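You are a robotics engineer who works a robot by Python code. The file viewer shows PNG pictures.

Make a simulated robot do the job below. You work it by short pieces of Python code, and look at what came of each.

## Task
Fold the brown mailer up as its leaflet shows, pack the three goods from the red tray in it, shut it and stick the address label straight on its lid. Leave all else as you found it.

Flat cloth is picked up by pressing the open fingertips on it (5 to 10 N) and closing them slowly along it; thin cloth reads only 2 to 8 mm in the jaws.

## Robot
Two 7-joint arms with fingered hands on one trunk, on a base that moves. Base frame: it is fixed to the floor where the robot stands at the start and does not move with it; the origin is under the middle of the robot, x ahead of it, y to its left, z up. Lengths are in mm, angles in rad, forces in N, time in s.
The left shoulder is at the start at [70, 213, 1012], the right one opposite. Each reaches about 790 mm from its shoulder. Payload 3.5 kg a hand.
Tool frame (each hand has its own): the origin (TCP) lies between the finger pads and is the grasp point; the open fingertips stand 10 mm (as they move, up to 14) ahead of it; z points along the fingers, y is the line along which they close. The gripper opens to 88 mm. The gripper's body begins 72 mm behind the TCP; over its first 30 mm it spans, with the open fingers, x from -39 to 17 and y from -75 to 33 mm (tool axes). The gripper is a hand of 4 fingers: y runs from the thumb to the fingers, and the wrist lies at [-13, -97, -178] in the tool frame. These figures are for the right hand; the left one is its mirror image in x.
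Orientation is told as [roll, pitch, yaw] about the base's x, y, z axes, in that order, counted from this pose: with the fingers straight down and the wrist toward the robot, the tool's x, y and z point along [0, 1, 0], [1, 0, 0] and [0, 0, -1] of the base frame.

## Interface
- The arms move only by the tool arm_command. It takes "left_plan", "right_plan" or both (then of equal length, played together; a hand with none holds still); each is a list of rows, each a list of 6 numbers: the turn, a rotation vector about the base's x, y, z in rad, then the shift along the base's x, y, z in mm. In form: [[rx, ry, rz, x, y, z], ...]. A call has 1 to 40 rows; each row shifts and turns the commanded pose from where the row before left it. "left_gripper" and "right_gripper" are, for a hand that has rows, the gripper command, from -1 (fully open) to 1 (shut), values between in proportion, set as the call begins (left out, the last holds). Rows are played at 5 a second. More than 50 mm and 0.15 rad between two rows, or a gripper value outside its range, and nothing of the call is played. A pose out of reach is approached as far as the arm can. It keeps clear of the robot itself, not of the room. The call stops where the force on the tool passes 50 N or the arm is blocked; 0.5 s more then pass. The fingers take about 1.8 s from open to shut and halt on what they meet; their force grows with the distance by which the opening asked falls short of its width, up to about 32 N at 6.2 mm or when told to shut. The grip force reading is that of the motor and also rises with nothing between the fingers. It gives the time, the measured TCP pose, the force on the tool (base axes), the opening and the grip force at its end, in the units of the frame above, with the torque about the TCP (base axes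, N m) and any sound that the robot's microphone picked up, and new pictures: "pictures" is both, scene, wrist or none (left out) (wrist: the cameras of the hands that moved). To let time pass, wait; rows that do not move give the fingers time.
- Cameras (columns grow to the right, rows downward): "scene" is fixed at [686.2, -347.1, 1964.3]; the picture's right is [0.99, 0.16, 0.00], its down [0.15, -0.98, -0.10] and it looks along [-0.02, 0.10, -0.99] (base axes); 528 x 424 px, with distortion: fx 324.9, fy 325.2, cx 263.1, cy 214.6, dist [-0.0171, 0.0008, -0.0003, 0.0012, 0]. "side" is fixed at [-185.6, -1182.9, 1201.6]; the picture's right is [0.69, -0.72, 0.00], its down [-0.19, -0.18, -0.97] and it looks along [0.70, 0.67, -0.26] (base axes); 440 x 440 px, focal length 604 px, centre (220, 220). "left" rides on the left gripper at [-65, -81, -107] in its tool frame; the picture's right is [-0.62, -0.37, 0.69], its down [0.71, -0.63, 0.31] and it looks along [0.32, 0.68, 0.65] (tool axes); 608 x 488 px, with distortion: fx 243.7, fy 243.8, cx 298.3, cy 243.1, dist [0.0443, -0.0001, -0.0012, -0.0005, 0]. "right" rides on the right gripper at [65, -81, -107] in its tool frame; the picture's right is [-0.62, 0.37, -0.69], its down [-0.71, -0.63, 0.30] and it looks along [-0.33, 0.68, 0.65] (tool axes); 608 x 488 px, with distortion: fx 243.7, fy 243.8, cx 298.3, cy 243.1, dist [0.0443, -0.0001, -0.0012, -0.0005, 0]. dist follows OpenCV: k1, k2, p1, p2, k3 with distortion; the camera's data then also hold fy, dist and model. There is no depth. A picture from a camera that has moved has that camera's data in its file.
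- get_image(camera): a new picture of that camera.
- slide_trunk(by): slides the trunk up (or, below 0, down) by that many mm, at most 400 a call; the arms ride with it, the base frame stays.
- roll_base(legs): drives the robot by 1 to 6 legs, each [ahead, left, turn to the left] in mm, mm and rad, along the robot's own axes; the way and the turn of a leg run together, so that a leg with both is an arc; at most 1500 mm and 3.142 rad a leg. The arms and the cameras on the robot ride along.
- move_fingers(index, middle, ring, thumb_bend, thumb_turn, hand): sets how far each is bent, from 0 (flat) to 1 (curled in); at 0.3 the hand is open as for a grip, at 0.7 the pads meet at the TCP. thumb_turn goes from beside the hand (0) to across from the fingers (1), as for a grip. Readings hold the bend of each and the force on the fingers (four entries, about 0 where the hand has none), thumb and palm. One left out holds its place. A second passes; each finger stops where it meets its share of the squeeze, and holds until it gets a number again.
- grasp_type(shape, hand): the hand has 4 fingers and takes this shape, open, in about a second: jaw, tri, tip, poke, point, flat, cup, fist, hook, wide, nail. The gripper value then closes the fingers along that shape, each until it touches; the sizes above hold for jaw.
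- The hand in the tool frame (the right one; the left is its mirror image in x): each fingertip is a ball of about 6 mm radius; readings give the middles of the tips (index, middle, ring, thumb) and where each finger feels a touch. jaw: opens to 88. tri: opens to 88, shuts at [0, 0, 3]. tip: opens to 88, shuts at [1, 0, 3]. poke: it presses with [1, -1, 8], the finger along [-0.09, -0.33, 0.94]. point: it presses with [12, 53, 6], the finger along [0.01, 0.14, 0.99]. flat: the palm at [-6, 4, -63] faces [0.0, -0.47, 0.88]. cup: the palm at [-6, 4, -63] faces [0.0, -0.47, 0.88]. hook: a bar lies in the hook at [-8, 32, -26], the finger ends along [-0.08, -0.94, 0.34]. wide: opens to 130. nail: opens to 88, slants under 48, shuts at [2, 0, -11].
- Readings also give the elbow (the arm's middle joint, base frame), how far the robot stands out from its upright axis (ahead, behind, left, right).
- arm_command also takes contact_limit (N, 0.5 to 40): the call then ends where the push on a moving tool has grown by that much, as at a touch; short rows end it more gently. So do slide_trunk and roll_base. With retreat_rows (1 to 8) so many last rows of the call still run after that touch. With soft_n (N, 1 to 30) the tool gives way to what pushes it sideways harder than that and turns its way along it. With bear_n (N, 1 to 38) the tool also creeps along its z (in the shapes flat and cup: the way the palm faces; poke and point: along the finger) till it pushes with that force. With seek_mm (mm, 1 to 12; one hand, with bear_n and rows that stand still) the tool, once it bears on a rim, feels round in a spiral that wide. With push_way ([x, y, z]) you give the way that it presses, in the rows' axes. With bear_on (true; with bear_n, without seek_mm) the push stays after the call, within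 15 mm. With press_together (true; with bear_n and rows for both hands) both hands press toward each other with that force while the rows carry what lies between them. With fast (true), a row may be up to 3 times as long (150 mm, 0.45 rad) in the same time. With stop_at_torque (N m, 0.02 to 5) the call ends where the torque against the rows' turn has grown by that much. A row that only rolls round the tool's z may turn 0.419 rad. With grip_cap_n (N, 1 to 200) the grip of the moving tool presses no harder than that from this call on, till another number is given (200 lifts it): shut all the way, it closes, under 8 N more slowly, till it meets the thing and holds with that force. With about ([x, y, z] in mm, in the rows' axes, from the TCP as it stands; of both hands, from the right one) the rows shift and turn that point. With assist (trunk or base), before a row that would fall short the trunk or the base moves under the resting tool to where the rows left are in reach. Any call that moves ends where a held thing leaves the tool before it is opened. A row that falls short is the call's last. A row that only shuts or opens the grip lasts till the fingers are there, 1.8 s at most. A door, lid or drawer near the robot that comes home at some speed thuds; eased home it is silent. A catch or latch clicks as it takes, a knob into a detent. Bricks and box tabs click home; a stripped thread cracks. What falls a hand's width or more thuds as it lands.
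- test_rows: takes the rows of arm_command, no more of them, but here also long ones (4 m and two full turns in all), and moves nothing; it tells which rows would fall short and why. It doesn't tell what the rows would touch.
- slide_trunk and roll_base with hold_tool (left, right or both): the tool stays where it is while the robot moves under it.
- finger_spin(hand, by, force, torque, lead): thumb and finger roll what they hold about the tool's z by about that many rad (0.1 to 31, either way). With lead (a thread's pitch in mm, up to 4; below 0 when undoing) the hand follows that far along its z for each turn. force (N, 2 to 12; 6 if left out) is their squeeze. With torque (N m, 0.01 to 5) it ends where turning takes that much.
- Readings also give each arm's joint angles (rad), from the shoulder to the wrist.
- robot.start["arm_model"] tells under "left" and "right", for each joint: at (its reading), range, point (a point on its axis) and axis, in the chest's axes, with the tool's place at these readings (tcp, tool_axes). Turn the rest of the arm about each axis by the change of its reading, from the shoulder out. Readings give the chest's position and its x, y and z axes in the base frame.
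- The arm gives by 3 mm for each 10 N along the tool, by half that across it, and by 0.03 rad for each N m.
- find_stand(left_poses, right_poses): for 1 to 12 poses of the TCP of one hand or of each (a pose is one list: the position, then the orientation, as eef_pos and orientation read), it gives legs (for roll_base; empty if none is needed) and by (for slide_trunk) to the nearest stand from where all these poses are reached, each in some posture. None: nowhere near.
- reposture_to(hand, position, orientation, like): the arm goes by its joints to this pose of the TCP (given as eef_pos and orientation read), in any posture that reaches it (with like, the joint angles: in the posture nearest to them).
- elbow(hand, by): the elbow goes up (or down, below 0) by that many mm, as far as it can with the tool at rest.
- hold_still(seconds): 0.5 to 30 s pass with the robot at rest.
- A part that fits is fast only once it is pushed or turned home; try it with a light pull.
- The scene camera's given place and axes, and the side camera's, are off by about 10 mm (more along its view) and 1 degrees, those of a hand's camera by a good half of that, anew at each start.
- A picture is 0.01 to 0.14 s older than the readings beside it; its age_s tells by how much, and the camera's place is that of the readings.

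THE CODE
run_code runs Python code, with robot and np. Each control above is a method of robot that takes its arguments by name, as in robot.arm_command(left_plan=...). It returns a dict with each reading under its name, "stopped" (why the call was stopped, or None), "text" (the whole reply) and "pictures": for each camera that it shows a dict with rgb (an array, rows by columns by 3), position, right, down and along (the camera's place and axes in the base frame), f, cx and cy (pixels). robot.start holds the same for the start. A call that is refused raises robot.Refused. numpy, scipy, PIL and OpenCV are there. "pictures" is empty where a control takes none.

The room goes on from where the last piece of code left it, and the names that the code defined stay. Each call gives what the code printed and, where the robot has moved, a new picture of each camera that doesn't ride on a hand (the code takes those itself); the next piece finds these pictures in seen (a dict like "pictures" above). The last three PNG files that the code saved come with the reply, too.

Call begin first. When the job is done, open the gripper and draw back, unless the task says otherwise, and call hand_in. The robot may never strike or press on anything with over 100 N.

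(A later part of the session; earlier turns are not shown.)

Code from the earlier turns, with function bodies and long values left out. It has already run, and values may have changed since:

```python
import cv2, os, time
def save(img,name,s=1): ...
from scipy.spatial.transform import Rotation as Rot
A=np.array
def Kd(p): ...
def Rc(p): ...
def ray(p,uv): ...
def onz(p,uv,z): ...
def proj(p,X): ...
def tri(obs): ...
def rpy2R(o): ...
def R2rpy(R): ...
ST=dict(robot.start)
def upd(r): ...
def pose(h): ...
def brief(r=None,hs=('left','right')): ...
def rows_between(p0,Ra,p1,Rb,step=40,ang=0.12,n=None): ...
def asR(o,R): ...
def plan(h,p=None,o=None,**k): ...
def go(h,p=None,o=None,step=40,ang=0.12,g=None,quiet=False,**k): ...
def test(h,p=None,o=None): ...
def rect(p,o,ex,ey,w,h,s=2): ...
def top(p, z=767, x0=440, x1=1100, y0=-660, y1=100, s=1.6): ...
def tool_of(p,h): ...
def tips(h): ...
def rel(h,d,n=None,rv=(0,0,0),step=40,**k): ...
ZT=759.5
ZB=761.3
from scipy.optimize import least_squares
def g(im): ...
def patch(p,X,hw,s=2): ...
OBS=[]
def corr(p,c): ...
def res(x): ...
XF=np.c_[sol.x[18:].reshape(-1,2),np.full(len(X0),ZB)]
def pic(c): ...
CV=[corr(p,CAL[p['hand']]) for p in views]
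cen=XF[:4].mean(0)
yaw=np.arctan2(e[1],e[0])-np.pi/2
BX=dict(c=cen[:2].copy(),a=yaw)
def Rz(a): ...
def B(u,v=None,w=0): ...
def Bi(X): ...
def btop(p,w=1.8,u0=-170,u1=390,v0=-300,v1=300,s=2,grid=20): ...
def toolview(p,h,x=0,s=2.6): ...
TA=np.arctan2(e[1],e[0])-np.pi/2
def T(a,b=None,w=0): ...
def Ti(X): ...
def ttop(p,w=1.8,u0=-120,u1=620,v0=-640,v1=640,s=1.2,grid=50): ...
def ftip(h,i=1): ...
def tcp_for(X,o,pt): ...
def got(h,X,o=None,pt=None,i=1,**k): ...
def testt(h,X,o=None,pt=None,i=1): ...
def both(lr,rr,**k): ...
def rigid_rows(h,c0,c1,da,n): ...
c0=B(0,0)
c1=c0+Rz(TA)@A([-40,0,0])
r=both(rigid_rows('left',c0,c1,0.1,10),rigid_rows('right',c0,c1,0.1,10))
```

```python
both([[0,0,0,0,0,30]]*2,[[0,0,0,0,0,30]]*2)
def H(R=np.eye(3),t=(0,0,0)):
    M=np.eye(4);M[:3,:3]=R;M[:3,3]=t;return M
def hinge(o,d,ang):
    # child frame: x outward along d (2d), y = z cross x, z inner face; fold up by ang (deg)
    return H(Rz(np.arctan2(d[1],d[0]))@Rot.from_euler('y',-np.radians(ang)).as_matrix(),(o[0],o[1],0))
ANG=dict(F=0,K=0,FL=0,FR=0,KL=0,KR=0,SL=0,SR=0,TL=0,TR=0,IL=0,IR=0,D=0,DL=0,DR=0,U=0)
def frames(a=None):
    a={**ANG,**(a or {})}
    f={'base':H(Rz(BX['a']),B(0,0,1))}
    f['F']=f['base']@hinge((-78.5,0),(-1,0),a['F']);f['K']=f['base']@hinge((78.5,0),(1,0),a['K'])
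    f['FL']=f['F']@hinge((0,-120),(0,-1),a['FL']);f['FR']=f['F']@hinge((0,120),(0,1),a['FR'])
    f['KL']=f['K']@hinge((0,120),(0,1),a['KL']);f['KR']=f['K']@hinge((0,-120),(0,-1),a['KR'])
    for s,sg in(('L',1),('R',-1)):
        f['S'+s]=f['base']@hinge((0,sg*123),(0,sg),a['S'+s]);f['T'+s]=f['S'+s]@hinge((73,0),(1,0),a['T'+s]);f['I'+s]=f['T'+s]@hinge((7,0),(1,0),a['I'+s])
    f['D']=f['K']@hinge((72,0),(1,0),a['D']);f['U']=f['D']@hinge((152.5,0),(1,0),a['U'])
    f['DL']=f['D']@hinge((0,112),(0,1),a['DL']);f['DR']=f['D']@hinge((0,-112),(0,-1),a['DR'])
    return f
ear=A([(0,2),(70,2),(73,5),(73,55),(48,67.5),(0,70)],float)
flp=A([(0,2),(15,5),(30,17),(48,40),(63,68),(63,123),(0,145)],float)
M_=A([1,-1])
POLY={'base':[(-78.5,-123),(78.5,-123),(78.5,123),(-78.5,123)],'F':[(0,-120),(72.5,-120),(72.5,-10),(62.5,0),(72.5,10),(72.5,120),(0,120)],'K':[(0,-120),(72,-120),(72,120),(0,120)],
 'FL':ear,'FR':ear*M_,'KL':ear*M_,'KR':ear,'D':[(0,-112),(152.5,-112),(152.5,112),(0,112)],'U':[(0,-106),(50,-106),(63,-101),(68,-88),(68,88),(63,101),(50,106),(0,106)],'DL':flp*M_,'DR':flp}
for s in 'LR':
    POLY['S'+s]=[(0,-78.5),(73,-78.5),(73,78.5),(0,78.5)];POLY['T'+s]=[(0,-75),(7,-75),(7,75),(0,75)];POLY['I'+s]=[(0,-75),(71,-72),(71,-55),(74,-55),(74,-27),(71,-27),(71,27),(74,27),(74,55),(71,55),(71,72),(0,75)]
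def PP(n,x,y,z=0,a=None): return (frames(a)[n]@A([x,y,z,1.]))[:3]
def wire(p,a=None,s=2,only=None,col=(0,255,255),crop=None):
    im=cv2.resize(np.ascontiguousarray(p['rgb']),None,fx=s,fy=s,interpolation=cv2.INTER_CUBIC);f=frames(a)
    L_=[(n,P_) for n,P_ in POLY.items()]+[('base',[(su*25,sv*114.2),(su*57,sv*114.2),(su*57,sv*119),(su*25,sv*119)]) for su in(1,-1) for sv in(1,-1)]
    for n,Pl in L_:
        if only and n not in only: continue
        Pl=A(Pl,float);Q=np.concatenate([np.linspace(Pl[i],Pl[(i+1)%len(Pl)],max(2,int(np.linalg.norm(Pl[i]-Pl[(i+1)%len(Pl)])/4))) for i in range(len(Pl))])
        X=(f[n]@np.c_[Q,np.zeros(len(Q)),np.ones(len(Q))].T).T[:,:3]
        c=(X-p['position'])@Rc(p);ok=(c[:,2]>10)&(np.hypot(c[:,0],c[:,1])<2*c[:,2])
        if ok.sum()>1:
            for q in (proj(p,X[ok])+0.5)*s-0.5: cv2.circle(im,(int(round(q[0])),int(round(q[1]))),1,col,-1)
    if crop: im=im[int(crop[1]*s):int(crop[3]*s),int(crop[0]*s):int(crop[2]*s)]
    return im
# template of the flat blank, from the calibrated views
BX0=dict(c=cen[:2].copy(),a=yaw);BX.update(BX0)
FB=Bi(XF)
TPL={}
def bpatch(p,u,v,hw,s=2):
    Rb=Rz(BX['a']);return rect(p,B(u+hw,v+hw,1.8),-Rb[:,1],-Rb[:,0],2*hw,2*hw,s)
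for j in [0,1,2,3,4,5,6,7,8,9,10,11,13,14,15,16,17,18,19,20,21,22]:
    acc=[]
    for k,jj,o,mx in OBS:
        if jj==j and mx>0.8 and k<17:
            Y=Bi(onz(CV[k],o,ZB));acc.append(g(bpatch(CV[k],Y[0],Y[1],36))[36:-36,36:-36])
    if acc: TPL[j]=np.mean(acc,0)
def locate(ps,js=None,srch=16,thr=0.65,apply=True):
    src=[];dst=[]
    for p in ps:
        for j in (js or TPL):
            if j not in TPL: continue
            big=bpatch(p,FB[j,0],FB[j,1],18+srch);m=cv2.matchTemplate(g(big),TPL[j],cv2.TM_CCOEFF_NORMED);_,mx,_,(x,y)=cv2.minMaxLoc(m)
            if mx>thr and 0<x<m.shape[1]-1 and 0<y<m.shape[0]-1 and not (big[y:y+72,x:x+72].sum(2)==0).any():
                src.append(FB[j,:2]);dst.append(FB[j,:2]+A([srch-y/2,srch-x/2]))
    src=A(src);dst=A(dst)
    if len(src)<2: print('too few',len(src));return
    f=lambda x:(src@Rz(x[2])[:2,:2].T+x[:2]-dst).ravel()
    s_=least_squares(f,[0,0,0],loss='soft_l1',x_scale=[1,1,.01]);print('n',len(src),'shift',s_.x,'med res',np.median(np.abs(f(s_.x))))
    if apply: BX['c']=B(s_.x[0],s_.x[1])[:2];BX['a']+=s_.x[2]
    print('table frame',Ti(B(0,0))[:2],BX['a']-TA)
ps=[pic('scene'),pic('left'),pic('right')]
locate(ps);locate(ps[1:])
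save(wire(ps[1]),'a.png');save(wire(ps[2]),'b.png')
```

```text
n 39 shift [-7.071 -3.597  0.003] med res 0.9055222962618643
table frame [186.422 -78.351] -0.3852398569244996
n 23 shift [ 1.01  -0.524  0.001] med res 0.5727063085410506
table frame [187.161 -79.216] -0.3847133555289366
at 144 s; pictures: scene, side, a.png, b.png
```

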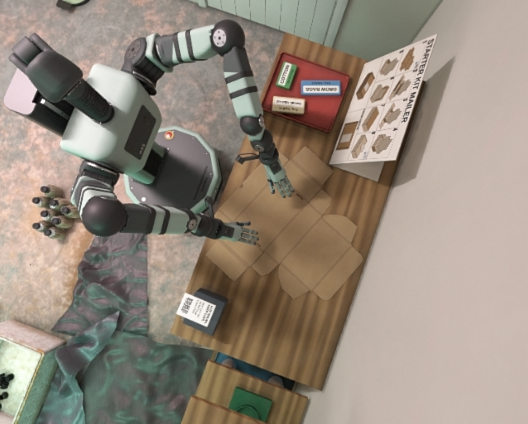

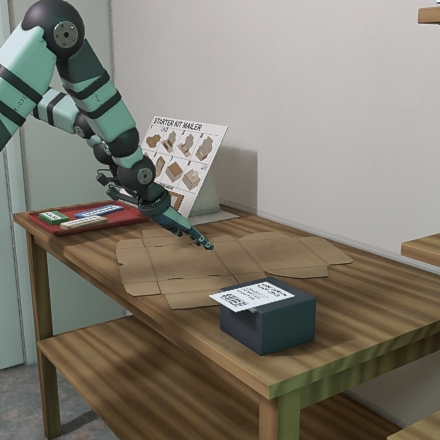

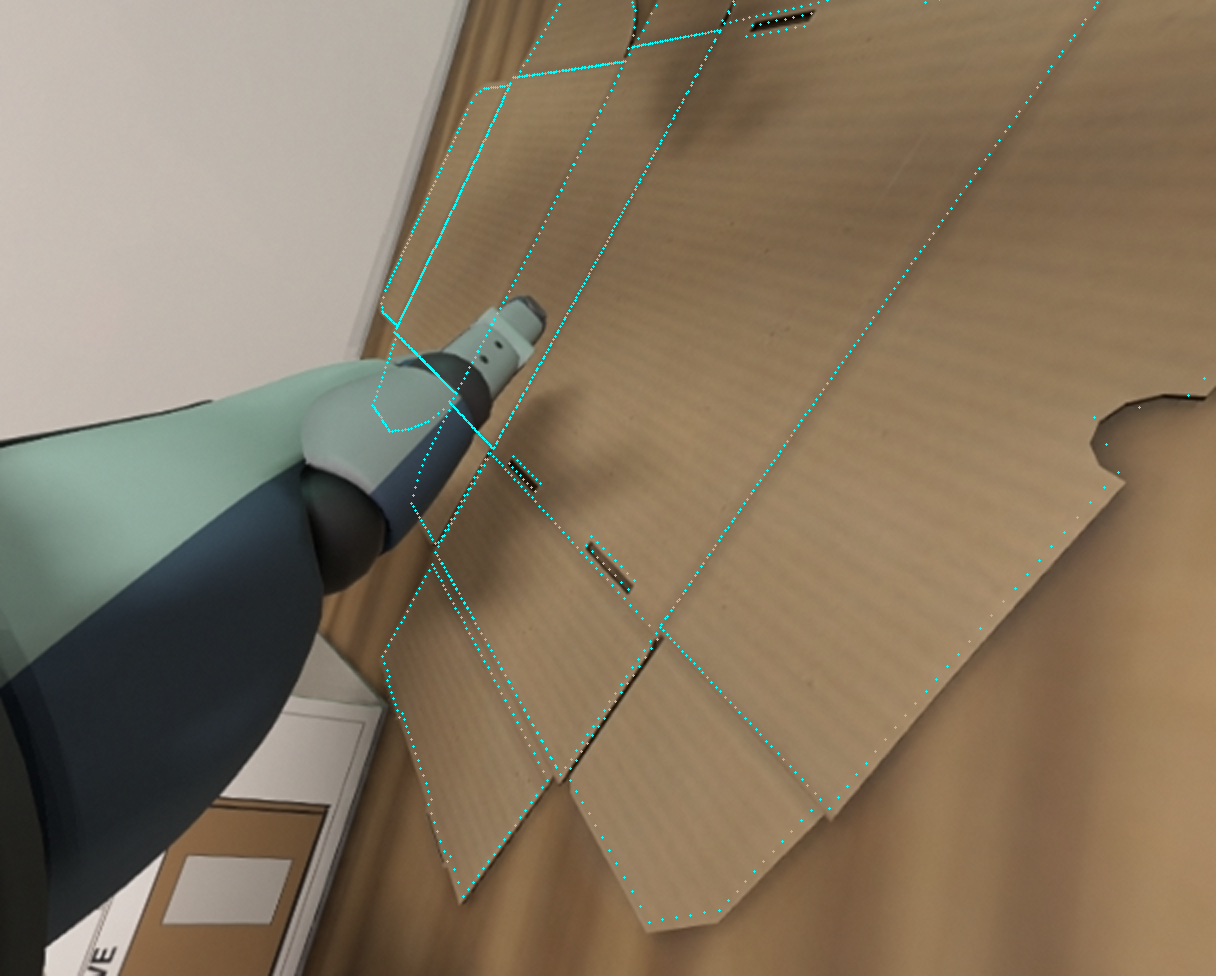

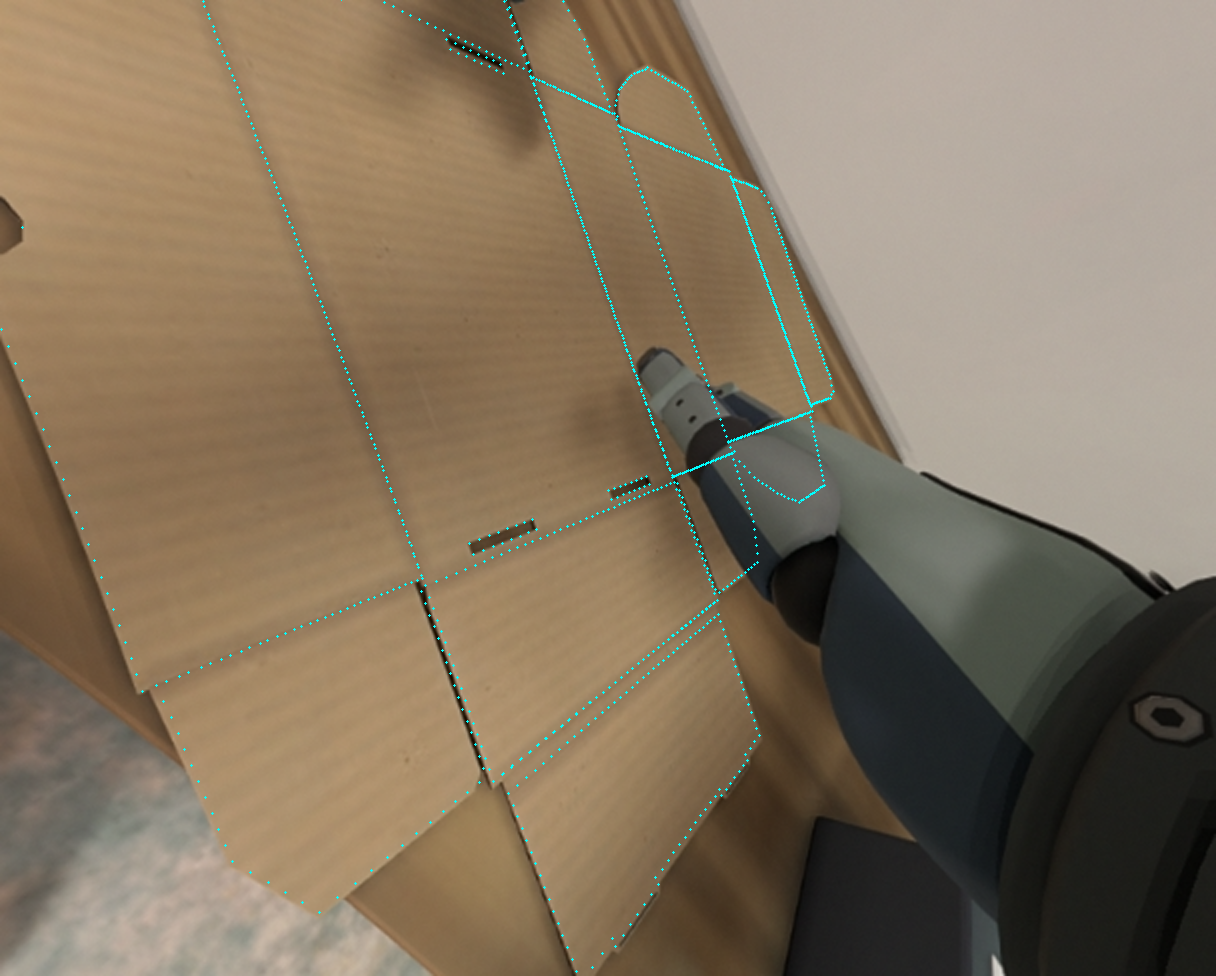

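```python
both([[0,0,0,0,0,30]]*2,[[0,0,0,0,0,30]]*2)
def O(yaw=0,pitch=0,roll=0):
    # orientation relative to the box frame
    return Rz(BX['a'])@rpy2R([roll,pitch,yaw])
upd(robot.grasp_type(shape='poke',hand='right'));upd(robot.grasp_type(shape='nail',hand='left'))
rel('left',[0,0,0],n=6,left_gripper=0.2)
def down(h,d=25,lim=2.5,n=None):
    r=rel(h,[0,0,-d],n=n or max(2,int(d/2)),contact_limit=lim)
    if not r['stopped']: print('no touch',h)
    return r
def hold(h,X,o,f=7,i=0,up=60):
    X=A(X,float)
    got(h,X+A([0,0,up]),o,i=i,quiet=True);got(h,X+A([0,0,20]),o,i=i,quiet=True)
    down(h,22)
    r=rel(h,[0,0,0],n=5,bear_n=f,bear_on=True,push_way=[0,0,-1]);print(h,'holds',Bi(tips(h)[i]),r[h+'_force'],r['stopped'])
testt('right',B(-10,-70,10),O(1.1),i=0)
got('left',B(-165,60,100),O(0,-0.12),i=3)
hold('right',B(-10,-70,2),O(1.1))
got('left',B(-166,60,22),O(0,-0.12),i=3)
r=down('left',20,1.5);print(r.get('left_touch'),r['left_fingertips'],Bi(tips('left')),r['left_force'])
save(wire(pic('left')),'a.png')
```

```text
every row is in reach
left pos [625.9, -94.5, 848.9] ori [-0.007, -0.125, -0.588] F [0.6, -0.1, -0.2] w 34.9 gf 0.1 ff [0.0, 0.1, 0.1, 0.1, 0.0, 0.0]
right holds [-11.079 -70.947  10.679] [-1.7, -0.6, 7.4] None
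left pos [623.9, -95.4, 772.6] ori [-0.002, -0.117, -0.589] F [-0.2, -0.2, 0.0] w 34.9 gf 0.1 ff [0.0, 0.1, 0.0, 0.0, 0.1, 0.0]
[None, None, None, [0.9, -24.5, -4.5]] [[-0.5, 24.0, -10.4], [6.7, -3.1, -39.3], [21.3, -5.6, -47.0], [-1.0, -23.9, -12.2]] [[-117.748   62.339   10.808]
 [-148.015   69.521   36.377]
 [-151.399   84.119   43.736]
 [-165.534   61.81     7.052]] [-0.2, 1.0, 1.2]
at 160 s; pictures: scene, side, a.png
```

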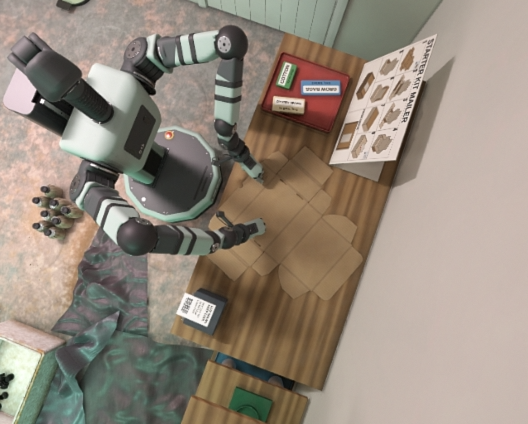

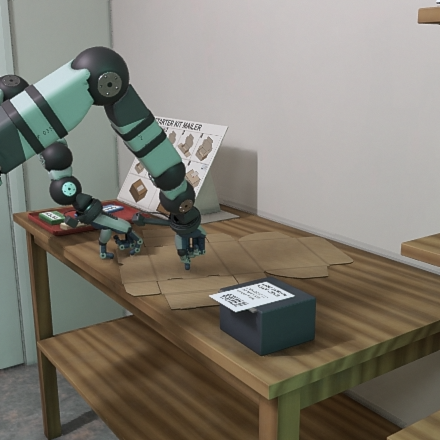

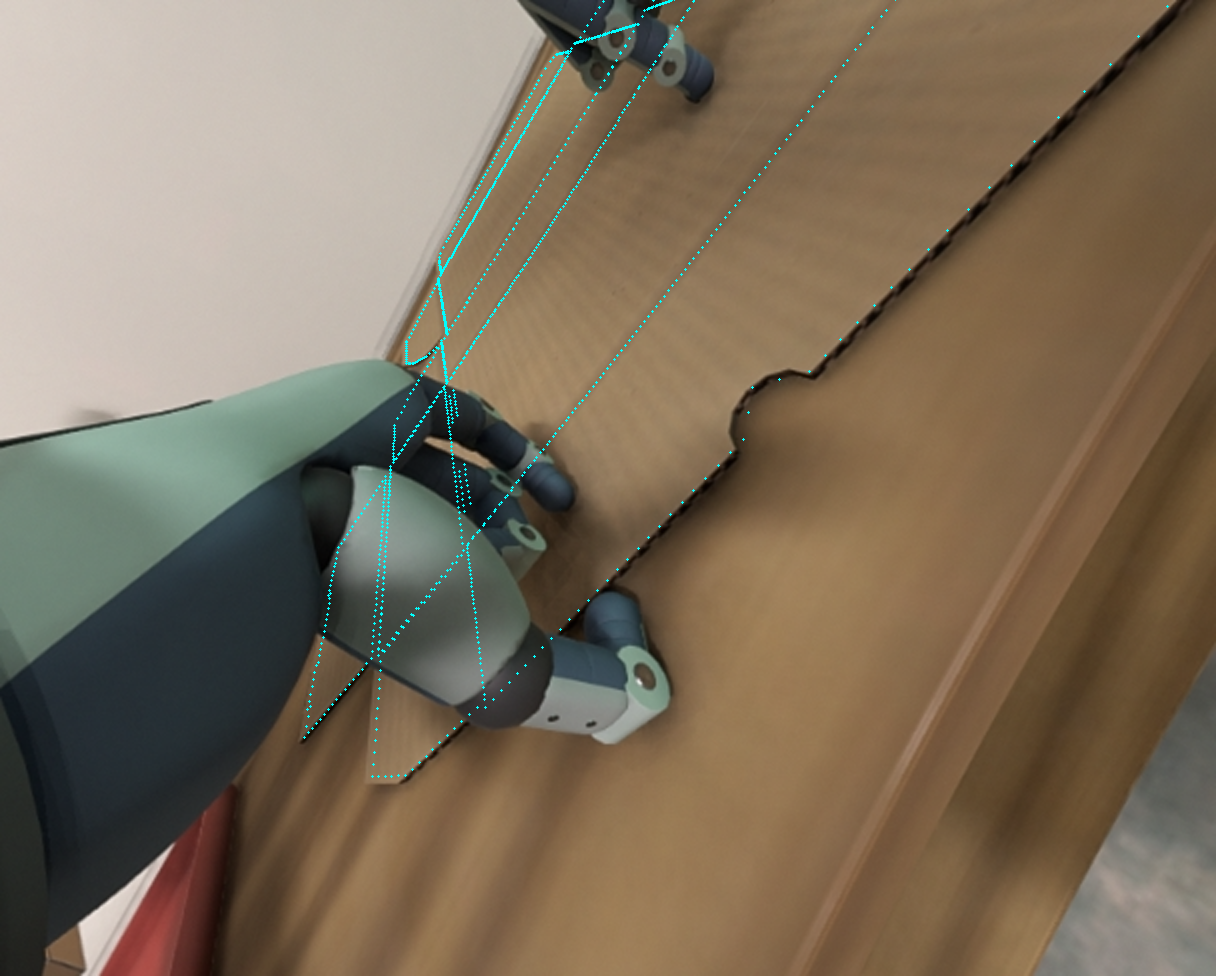

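```python
def bd(u,v=0,w=0): return Rz(BX['a'])@A([u,v,w],float)
def fb(h): return (A(ST[h+'_force'])@Rz(BX['a'])).round(1)
def st(h,i):
    t=ST.get(h+'_touch');t=t[i] if t else None
    print(h[0],'tip',Bi(tips(h)[i]).round(1),'F',fb(h),'ff',ST[h+'_finger forces'],'touch',None if t is None else ((A(t)-ftip(h,i))@pose(h)[1].T@Rz(BX['a'])).round(1),ST.get('stopped') and 'STOP' or '')
for k in range(6):
    rel('left',bd(3 if k<3 else 2),n=1);upd(robot.hold_still(seconds=0.5));st('left',3)
st('right',0)
save(wire(pic('left'),s=4,crop=(200,180,450,420)),'a.png')
```

```text
l tip [-162.4   60.9    7.4] F [ 0.1 -0.2  0.7] ff [0.1, 0.0, 0.0, 0.0, 0.4, 0.1] touch [-0.2 -1.1 -6.9] 
l tip [-160.4   61.2    8.4] F [-0.3  0.5  0.9] ff [0.0, 0.0, 0.1, 0.1, 0.9, 0.0] touch [ 0.4 -0.3 -8. ] 
l tip [-157.8   62.     7.2] F [0.2 0.6 1. ] ff [0.0, 0.0, 0.0, 0.0, 1.5, 0.1] touch [ 1.5  0.6 -5.6] 
l tip [-156.3   60.7    7.3] F [-2.5  0.5  0.9] ff [0.0, 0.1, 0.0, 0.0, 3.3, 0.0] touch [ 4.2  1.8 -4.6] 
l tip [-154.3   61.     7.4] F [-3.6  1.7  1.5] ff [0.0, 0.0, 0.1, 0.1, 3.5, 0.0] touch [ 6.2  2.1 -5.6] 
l tip [-152.3   61.3    8. ] F [-5.   1.9  1.8] ff [0.1, 0.0, 0.0, 0.0, 4.9, 0.1] touch [ 5.9  2.1 -4.1] 
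r tip [ -6.  -67.3   9.1] F [ 1.  -0.9  5.7] ff [6.0, 0.0, 0.0, 0.0, 0.0, 0.1] touch [-0.7  4.9 -5.4]
at 167 s; pictures: scene, side, a.png
```

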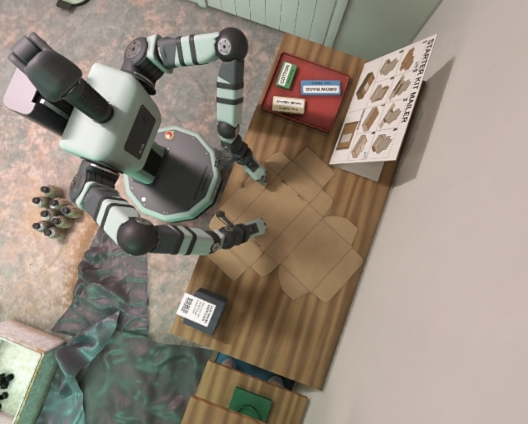

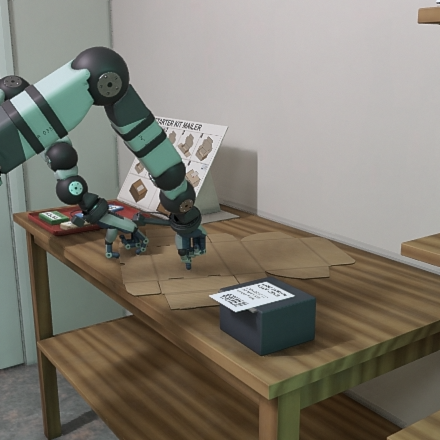

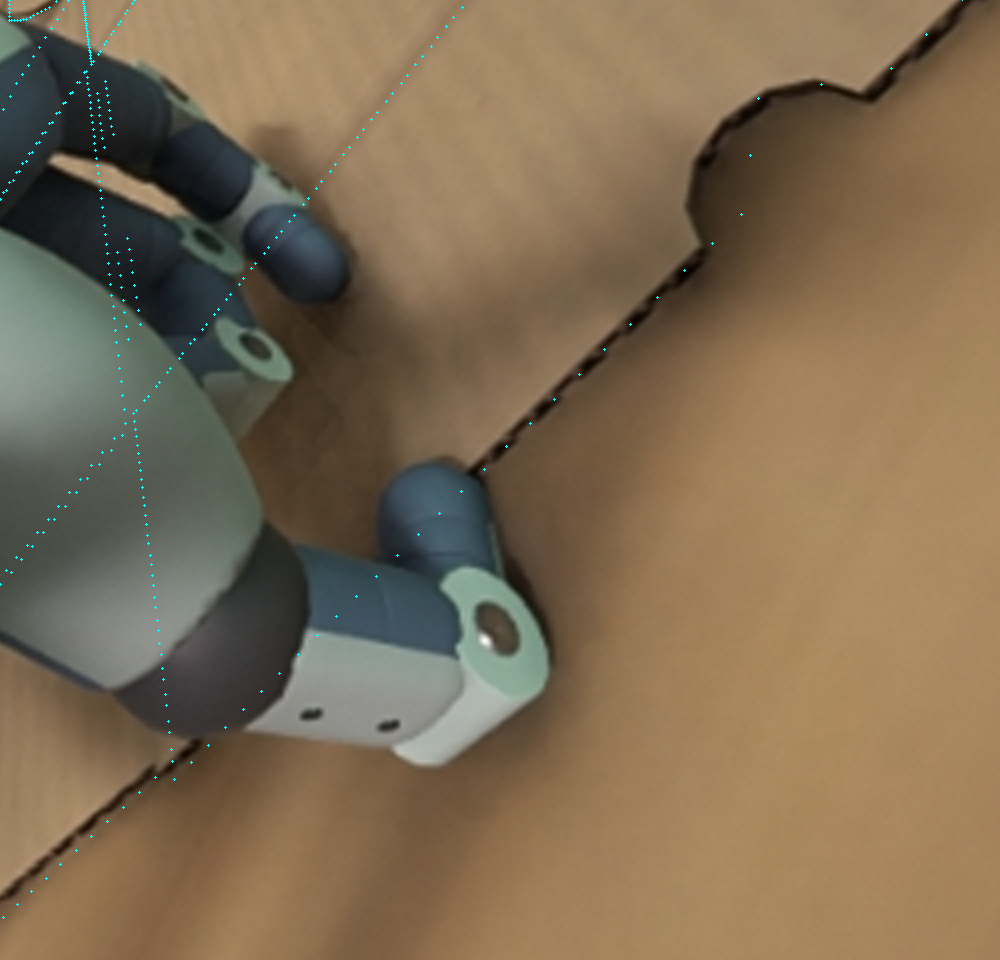

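```python
def arc(r,t0,t1):
    t0,t1=np.radians([t0,t1]);return r*(np.cos(t0)-np.cos(t1)),r*(np.sin(t1)-np.sin(t0))
th=0
for t in (4,8,14,20):
    du,dw=arc(72.5,th,t);th=t
    rel('left',bd(du,0,dw),n=2);upd(robot.hold_still(seconds=0.5));st('left',3)
save(wire(pic('left'),dict(F=20),s=2),'a.png')
```

```text
l tip [-152.7   60.6    9.8] F [-2.7  0.5 -0.9] ff [0.0, 0.0, 0.0, 0.1, 2.7, 0.1] touch [ 5.6  2.7 -6. ] 
l tip [-150.    63.5   17. ] F [ 0.4 -0.2 -0.5] ff [0.0, 0.1, 0.0, 0.0, 0.0, 0.0] touch [ 4.9  1.2 -6.6] 
l tip [-149.3   63.9   23.6] F [ 0.5 -0.2 -0.5] ff [0.0, 0.1, 0.1, 0.0, 0.0, 0.1] touch [ 4.9  1.2 -6.6] 
l tip [-146.2   63.7   32.1] F [-0.1  0.1  0.5] ff [0.0, 0.1, 0.0, 0.0, 0.0, 0.0] touch [ 4.9  1.2 -6.6]
at 173 s; pictures: scene, side, a.png
```

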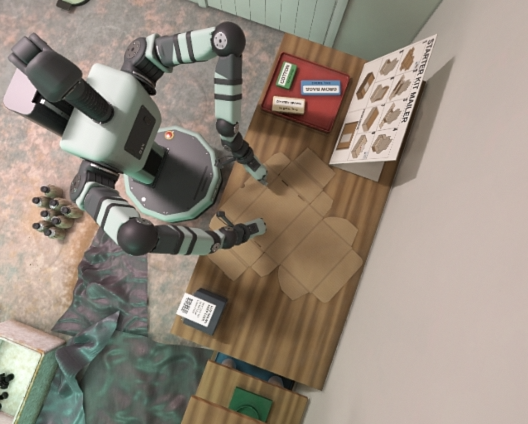

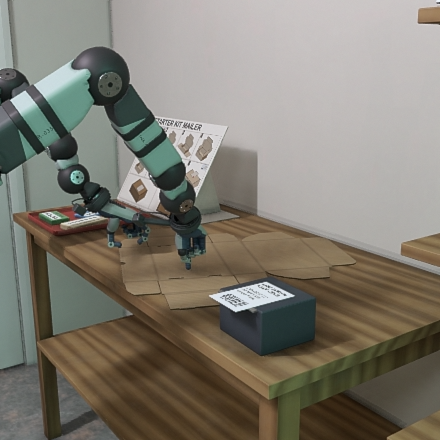

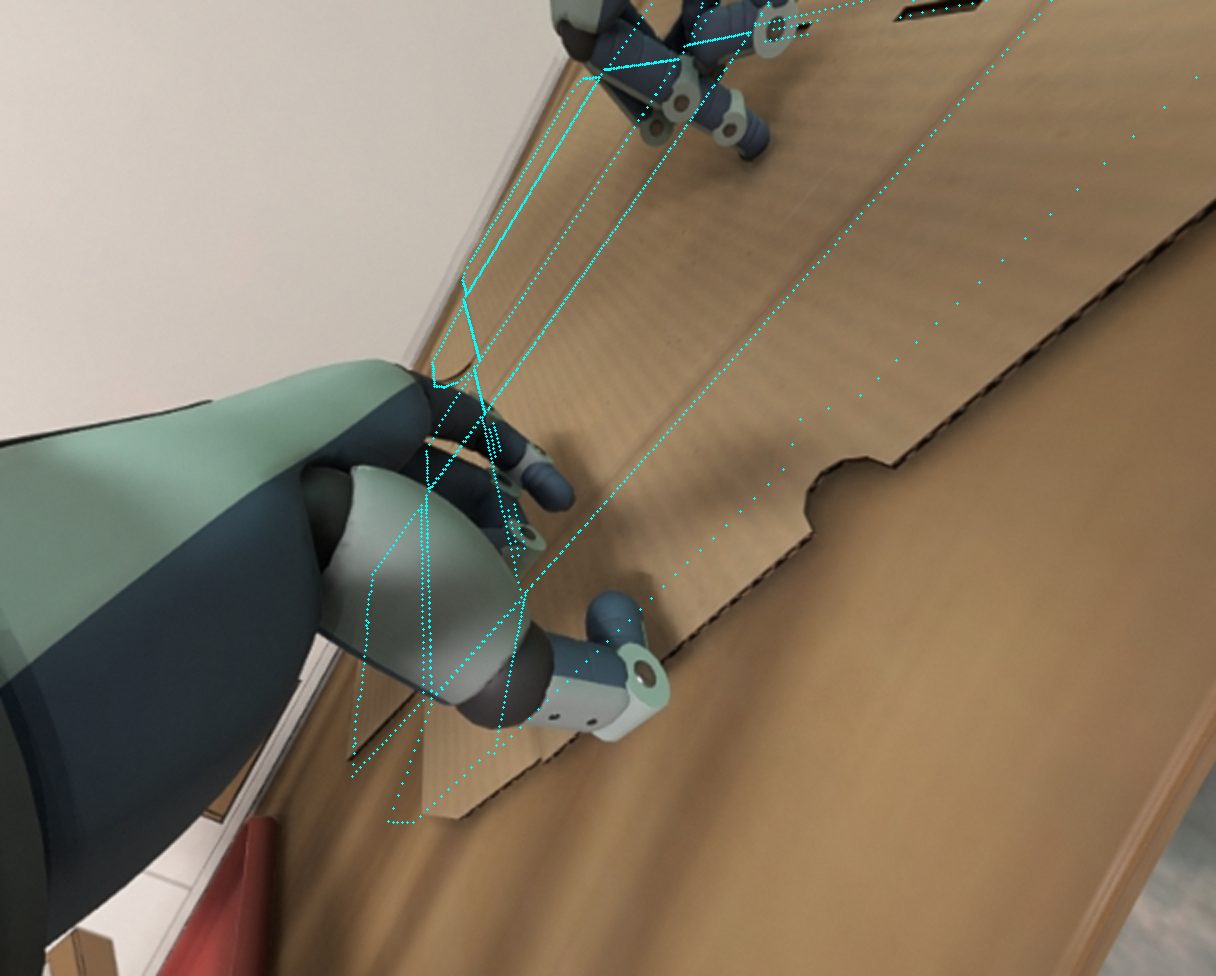

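```python
locate([pic('left'),pic('right')])
upd(robot.move_fingers(index=0.8,hand='left'));print(ST['left_fingertips'],ST['left_bend'])
got('left',B(-166,45,22),O(0,0.2),i=3)
r=down('left',20,1.5);st('left',3)
rel('left',[0,0,-0.5]);
for k in range(6):
    rel('left',bd(3 if k<3 else 2),n=1);upd(robot.hold_still(seconds=0.5));st('left',3)
    if fb('left')[0]<-3.5: break
st('right',0)
save(wire(pic('left'),s=4,crop=(200,180,450,420)),'a.png')
```

```text
n 13 shift [ 4.407  2.248 -0.026] med res 0.41345887712839513
table frame [192.09  -78.786] -0.4103653117006143
[[-4.7, -7.2, -9.9], [6.7, -3.1, -39.3], [21.3, -5.6, -47.0], [-0.3, -24.1, -11.1]] [0.79, 0.93, 0.95, 0.43, 1.0]
left pos [617.2, -106.8, 763.2] ori [-0.002, 0.198, -0.613] F [-0.7, -0.4, -0.3] w 0.0 gf 0.0 ff [0.1, 0.0, 0.1, 0.1, 0.0, 0.0]
l tip [-165.9   45.1   11.9] F [-0.5  0.9  2.9] ff [3.0, 0.0, 0.0, 0.0, 0.1, 0.0] touch None STOP
l tip [-163.    44.8   11.4] F [-0.6  1.   3.7] ff [3.9, 0.0, 0.0, 0.0, 0.0, 0.1] touch None 
l tip [-159.7   42.6   10.4] F [ 0.2 -0.6  0.1] ff [0.0, 0.0, 0.0, 0.0, 0.1, 0.0] touch None 
l tip [-156.7   43.5   13.4] F [-0.5  0.7  4.1] ff [3.5, 0.0, 0.0, 0.0, 0.1, 0.0] touch None 
l tip [-155.9   43.1   11.1] F [ 0.6 -0.5  1.7] ff [1.9, 0.1, 0.1, 0.0, 0.0, 0.1] touch None 
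l tip [-152.1   43.3   11.8] F [ 1.2 -0.9  2.1] ff [1.9, 0.0, 0.0, 0.0, 0.0, 0.0] touch None 
l tip [-149.6   42.8   11.2] F [0.4 0.4 2.8] ff [2.3, 0.0, 0.1, 0.0, 0.0, 0.0] touch None 
r tip [-10.7 -69.1  10. ] F [ 1.1 -0.6  6.3] ff [6.7, 0.0, 0.0, 0.1, 0.0, 0.0] touch [-0.8  3.  -5.8]
at 185 s; pictures: scene, side, a.png
```

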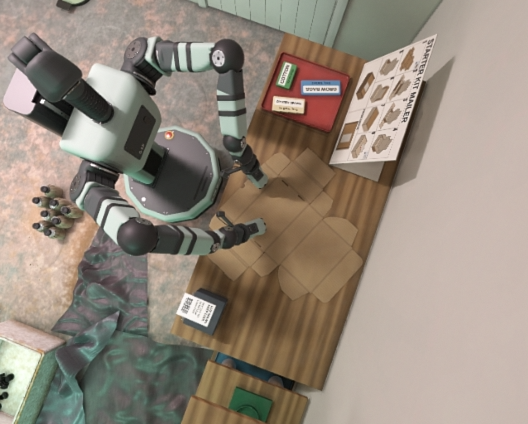

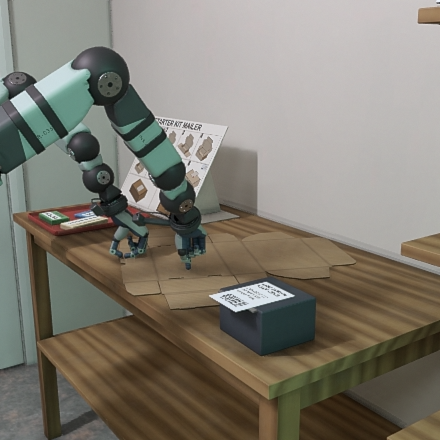

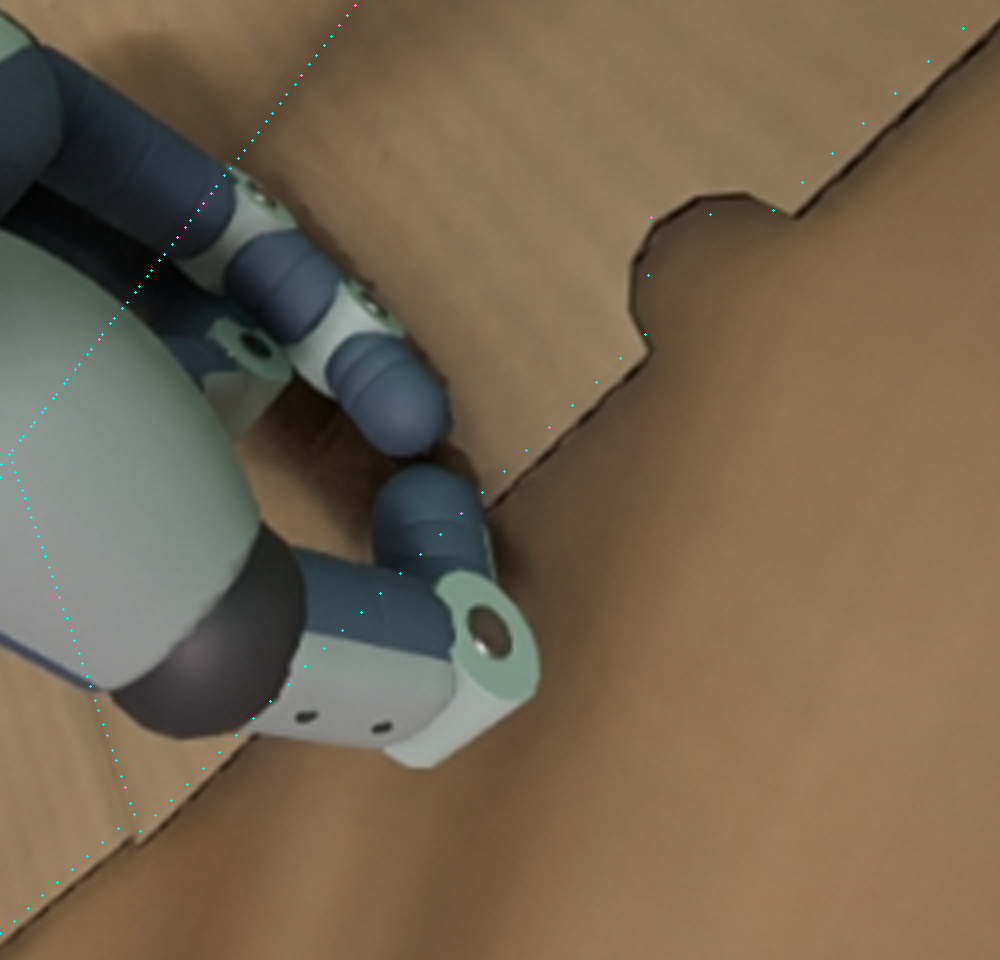

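```python
rel('left',bd(-15,0,25))
upd(robot.move_fingers(index=1.0,hand='left'));print(ST['left_fingertips'],ST['left_bend'])
locate([pic('left'),pic('right')])
got('left',B(-166,45,22),O(0,0.07),i=3)
r=down('left',20,1.5);st('left',3)
rel('left',[0,0,-1]);st('left',3)
for k in range(7):
    rel('left',bd(3 if k<2 else 2),n=1);upd(robot.hold_still(seconds=0.5));st('left',3)
    if fb('left')[0]<-3.5: break
st('right',0)
save(wire(pic('left'),s=4,crop=(200,180,450,420)),'a.png')
```

```text
[[-2.4, -14.5, -31.2], [6.7, -3.1, -39.3], [21.3, -5.6, -47.0], [-0.3, -24.1, -11.1]] [0.9, 0.93, 0.95, 0.42, 1.0]
n 16 shift [ 0.164 -0.357  0.001] med res 0.5080670499734841
table frame [192.098 -79.178] -0.40928362276674957
left pos [619.7, -109.5, 769.1] ori [-0.001, 0.072, -0.613] F [0.1, -0.6, 0.1] w 21.5 gf 0.2 ff [0.0, 0.0, 0.0, 0.0, 0.0, 0.1]
l tip [-166.    44.     7.7] F [-0.7 -1.  -0.2] ff [0.0, 0.0, 0.0, 0.0, 0.0, 0.0] touch None STOP
l tip [-165.8   42.9    8.4] F [ 0.  -0.4  2.2] ff [0.0, 0.0, 0.0, 0.1, 2.1, 0.0] touch [ 3.9  4.4 -7.6] 
l tip [-162.6   45.4    8.6] F [-0.8  0.3  1.3] ff [0.0, 0.1, 0.1, 0.1, 1.5, 0.1] touch [ 3.5  2.5 -7.7] 
l tip [-160.1   45.3    7.1] F [-0.  -0.6  1.4] ff [0.0, 0.1, 0.1, 0.1, 1.1, 0.1] touch [ 3.5  2.7 -6.5] 
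l tip [-157.9   45.1    7. ] F [-0.6  0.   1.6] ff [0.0, 0.1, 0.1, 0.0, 1.3, 0.1] touch [ 3.8  2.5 -5.9] 
l tip [-156.1   44.8    5.9] F [-0.8  0.4  1.4] ff [0.1, 0.1, 0.0, 0.0, 1.8, 0.0] touch [ 4.1  1.8 -5.9] 
l tip [-155.6   43.5    7.6] F [-3.4  0.4  2.3] ff [0.0, 0.0, 0.0, 0.0, 4.0, 0.0] touch [ 2.6  1.6 -4.5] 
l tip [-155.3   44.7    7.4] F [-3.9  0.2  4.3] ff [0.0, 0.0, 0.1, 0.0, 7.0, 0.0] touch [ 3.8  0.8 -5. ] 
r tip [-10.8 -69.8   9.8] F [ 0.8 -0.6  5.3] ff [6.4, 0.0, 0.1, 0.0, 0.1, 0.0] touch [-1.6  4.3 -6.8]
at 198 s; pictures: scene, side, a.png
```

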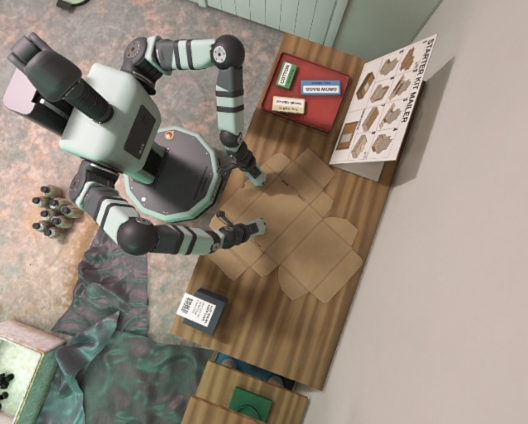

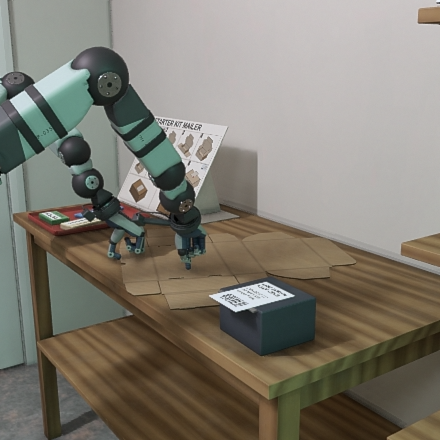

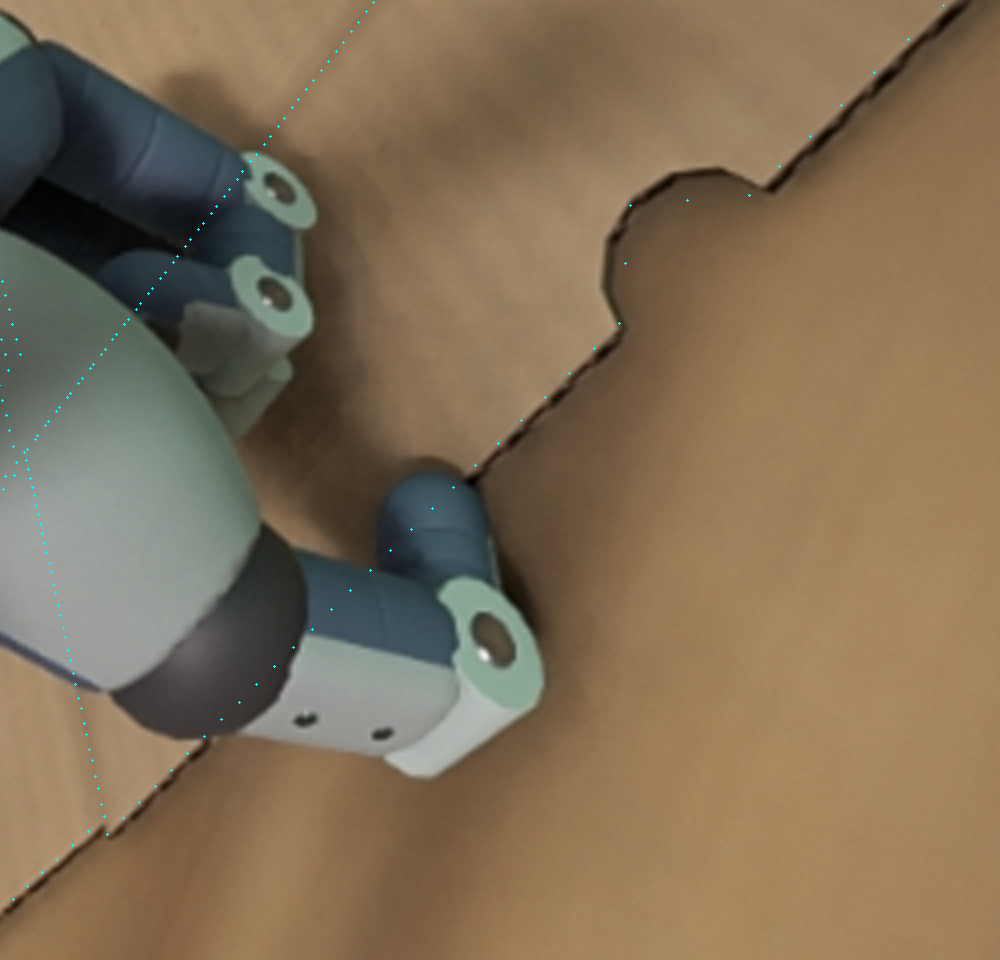

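```python
for k in range(4):
    r=rel('left',bd([0,0.5,1,1.5][k],0,5),n=6,bear_n=4,push_way=list(bd(1,0,0)));st('left',3)
    if abs(fb('left')[0])<1: break
save(wire(pic('left'),s=4,crop=(200,180,450,420)),'a.png')
```

```text
l tip [-153.8   45.4   11.3] F [-2.4  0.6 -0.7] ff [0.1, 0.0, 0.0, 0.0, 1.7, 0.0] touch [ 3.4  2.5 -6.3] 
l tip [-150.2   46.    16.5] F [-0.5  0.2 -0.2] ff [0.0, 0.0, 0.0, 0.0, 0.0, 0.0] touch [ 3.4  2.1 -6.6]
at 201 s; pictures: scene, side, a.png
```

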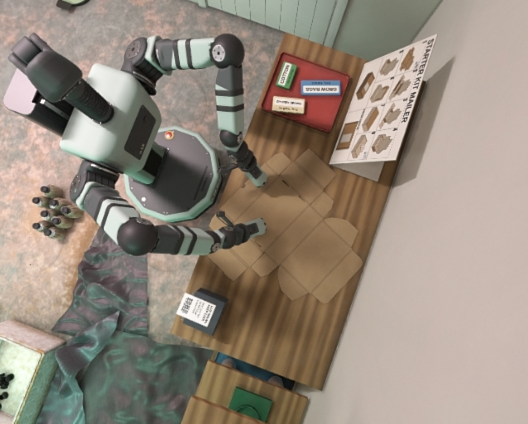

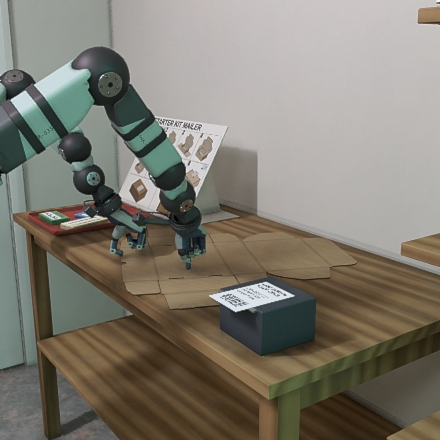

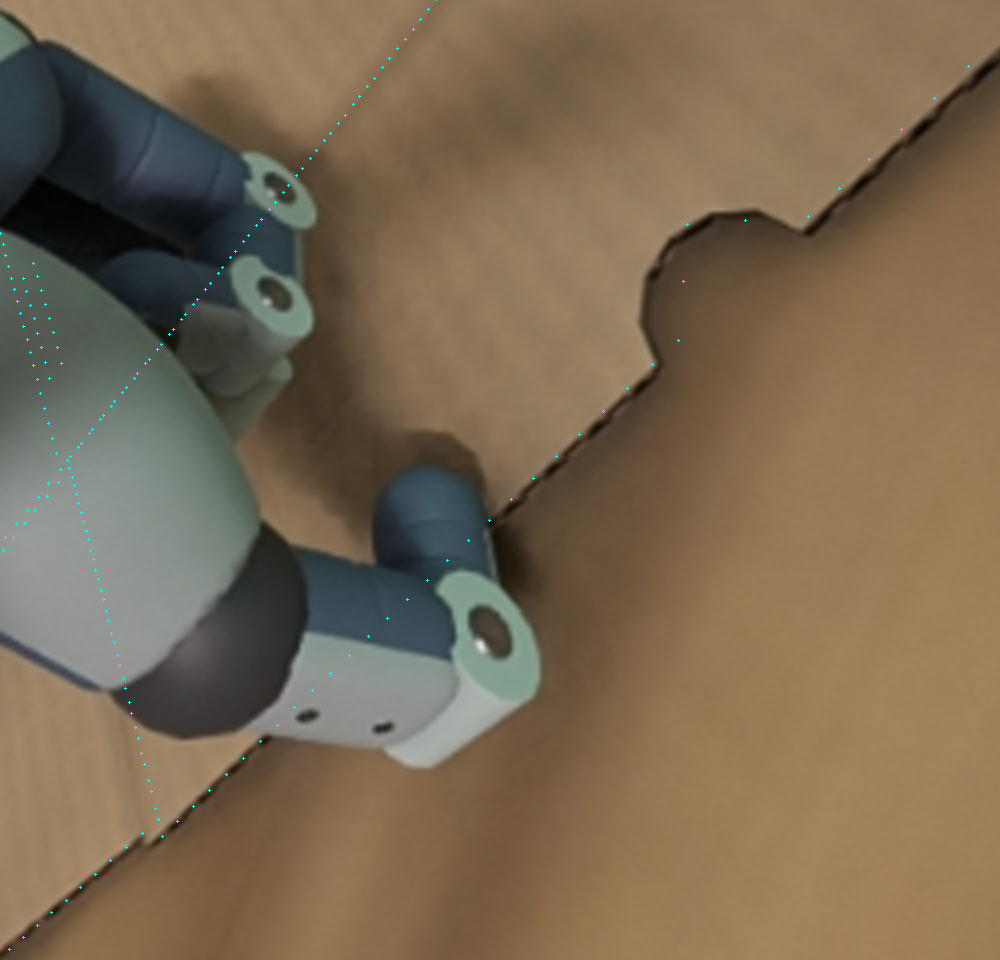

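```python
both([[0,0,0,0,0,35]]*3,[[0,0,0,0,0,35]]*3)
upd(robot.grasp_type(shape='poke',hand='left'))
def rob(): 
    x,y,hd=ST['robot x, y, heading'];return Ti([x,y,ZT])[:2].round(1),round(hd-TA,3)
def drive(a,b,hd=0,**k):
    x,y,h0=ST['robot x, y, heading'];d=(T(a,b)-A([x,y,ZT]))@Rz(h0)
    r=upd(robot.roll_base(legs=[[float(d[0]),float(d[1]),float(TA+hd-h0)]],**k));print('robot',rob(),r['stopped']);return r
drive(-335,-70)
locate([pic('left'),pic('right'),pic('scene')])
def OT(yaw=0,pitch=0,roll=0): return Rz(TA)@rpy2R([roll,pitch,yaw])
testt('left',B(160,152,8),OT(-0.45,0.05),i=0);testt('right',B(160,-152,8),OT(-0.05,0.05),i=0)
```

```text
robot (array([-336.3,  -64.6]), np.float64(-0.002)) None
n 38 shift [-0.023 -0.225 -0.01 ] med res 0.778860247828085
table frame [191.987 -79.376] -0.41946688584103853
left hand would fall short: row 7 (row 7: the arm is stretched; short by 14.0 mm and 0.0 rad; no clear posture reaches the last pose from here; it does with the base 100.0 mm ahead and 0.0 to the left; it does with the tool turned by [0.07, -0.524, -0.017] rad about the base axes; with assist the robot looks for a place from which the rows are in reach)
every row is in reach
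at 206 s; pictures: scene, side
```

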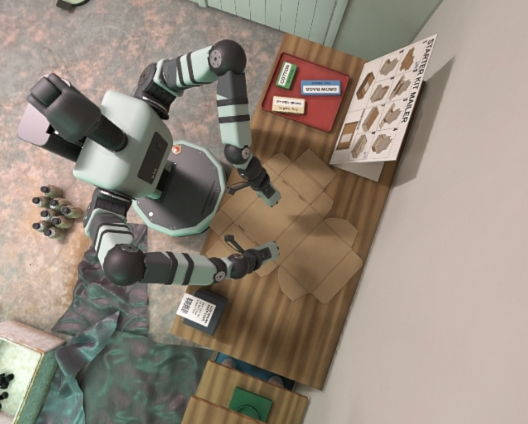

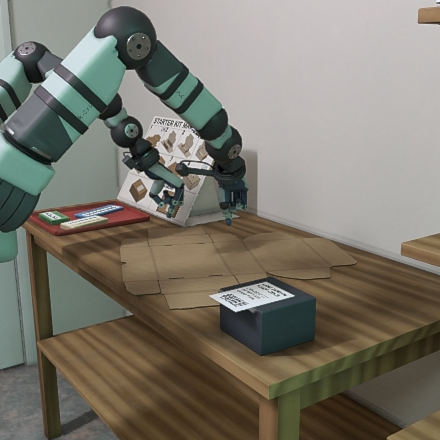

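```python
ol,orr=OT(-0.4,-0.2),OT(-0.05,-0.1)
if testt('left',B(159,152,8),ol,i=0):
    got('left',B(159,152,25),ol,i=0);got('right',B(159,-152,25),orr,i=0)
    for h in('left','right'): down(h,22,1.5);st(h,0)
    save(btop(pic('scene')),'a.png')
    save(wire(pic('left'),s=2),'b.png')
```

```text
every row is in reach
left pos [928.5, -193.6, 784.0] ori [0.002, -0.202, -0.607] F [-0.7, 1.1, 0.8] w 0.0 gf 0.1 ff [0.0, 0.0, 0.0, 0.0, 0.1, 0.1]
right pos [751.5, -445.4, 785.4] ori [0.005, -0.097, -0.256] F [-0.2, 0.0, -0.5] w 0.0 gf 0.1 ff [0.0, 0.0, 0.1, 0.1, 0.0, 0.0]
l tip [158.3 151.8   5.2] F [ 1.  -0.6 -0.1] ff [0.1, 0.0, 0.0, 0.1, 0.0, 0.0] touch None STOP
r tip [ 159.8 -151.4    8. ] F [ 1.   0.2 -0.1] ff [0.5, 0.0, 0.0, 0.0, 0.0, 0.0] touch [ 2.1  4.2 -6. ] STOP
at 215 s; pictures: scene, side, a.png, b.png
```

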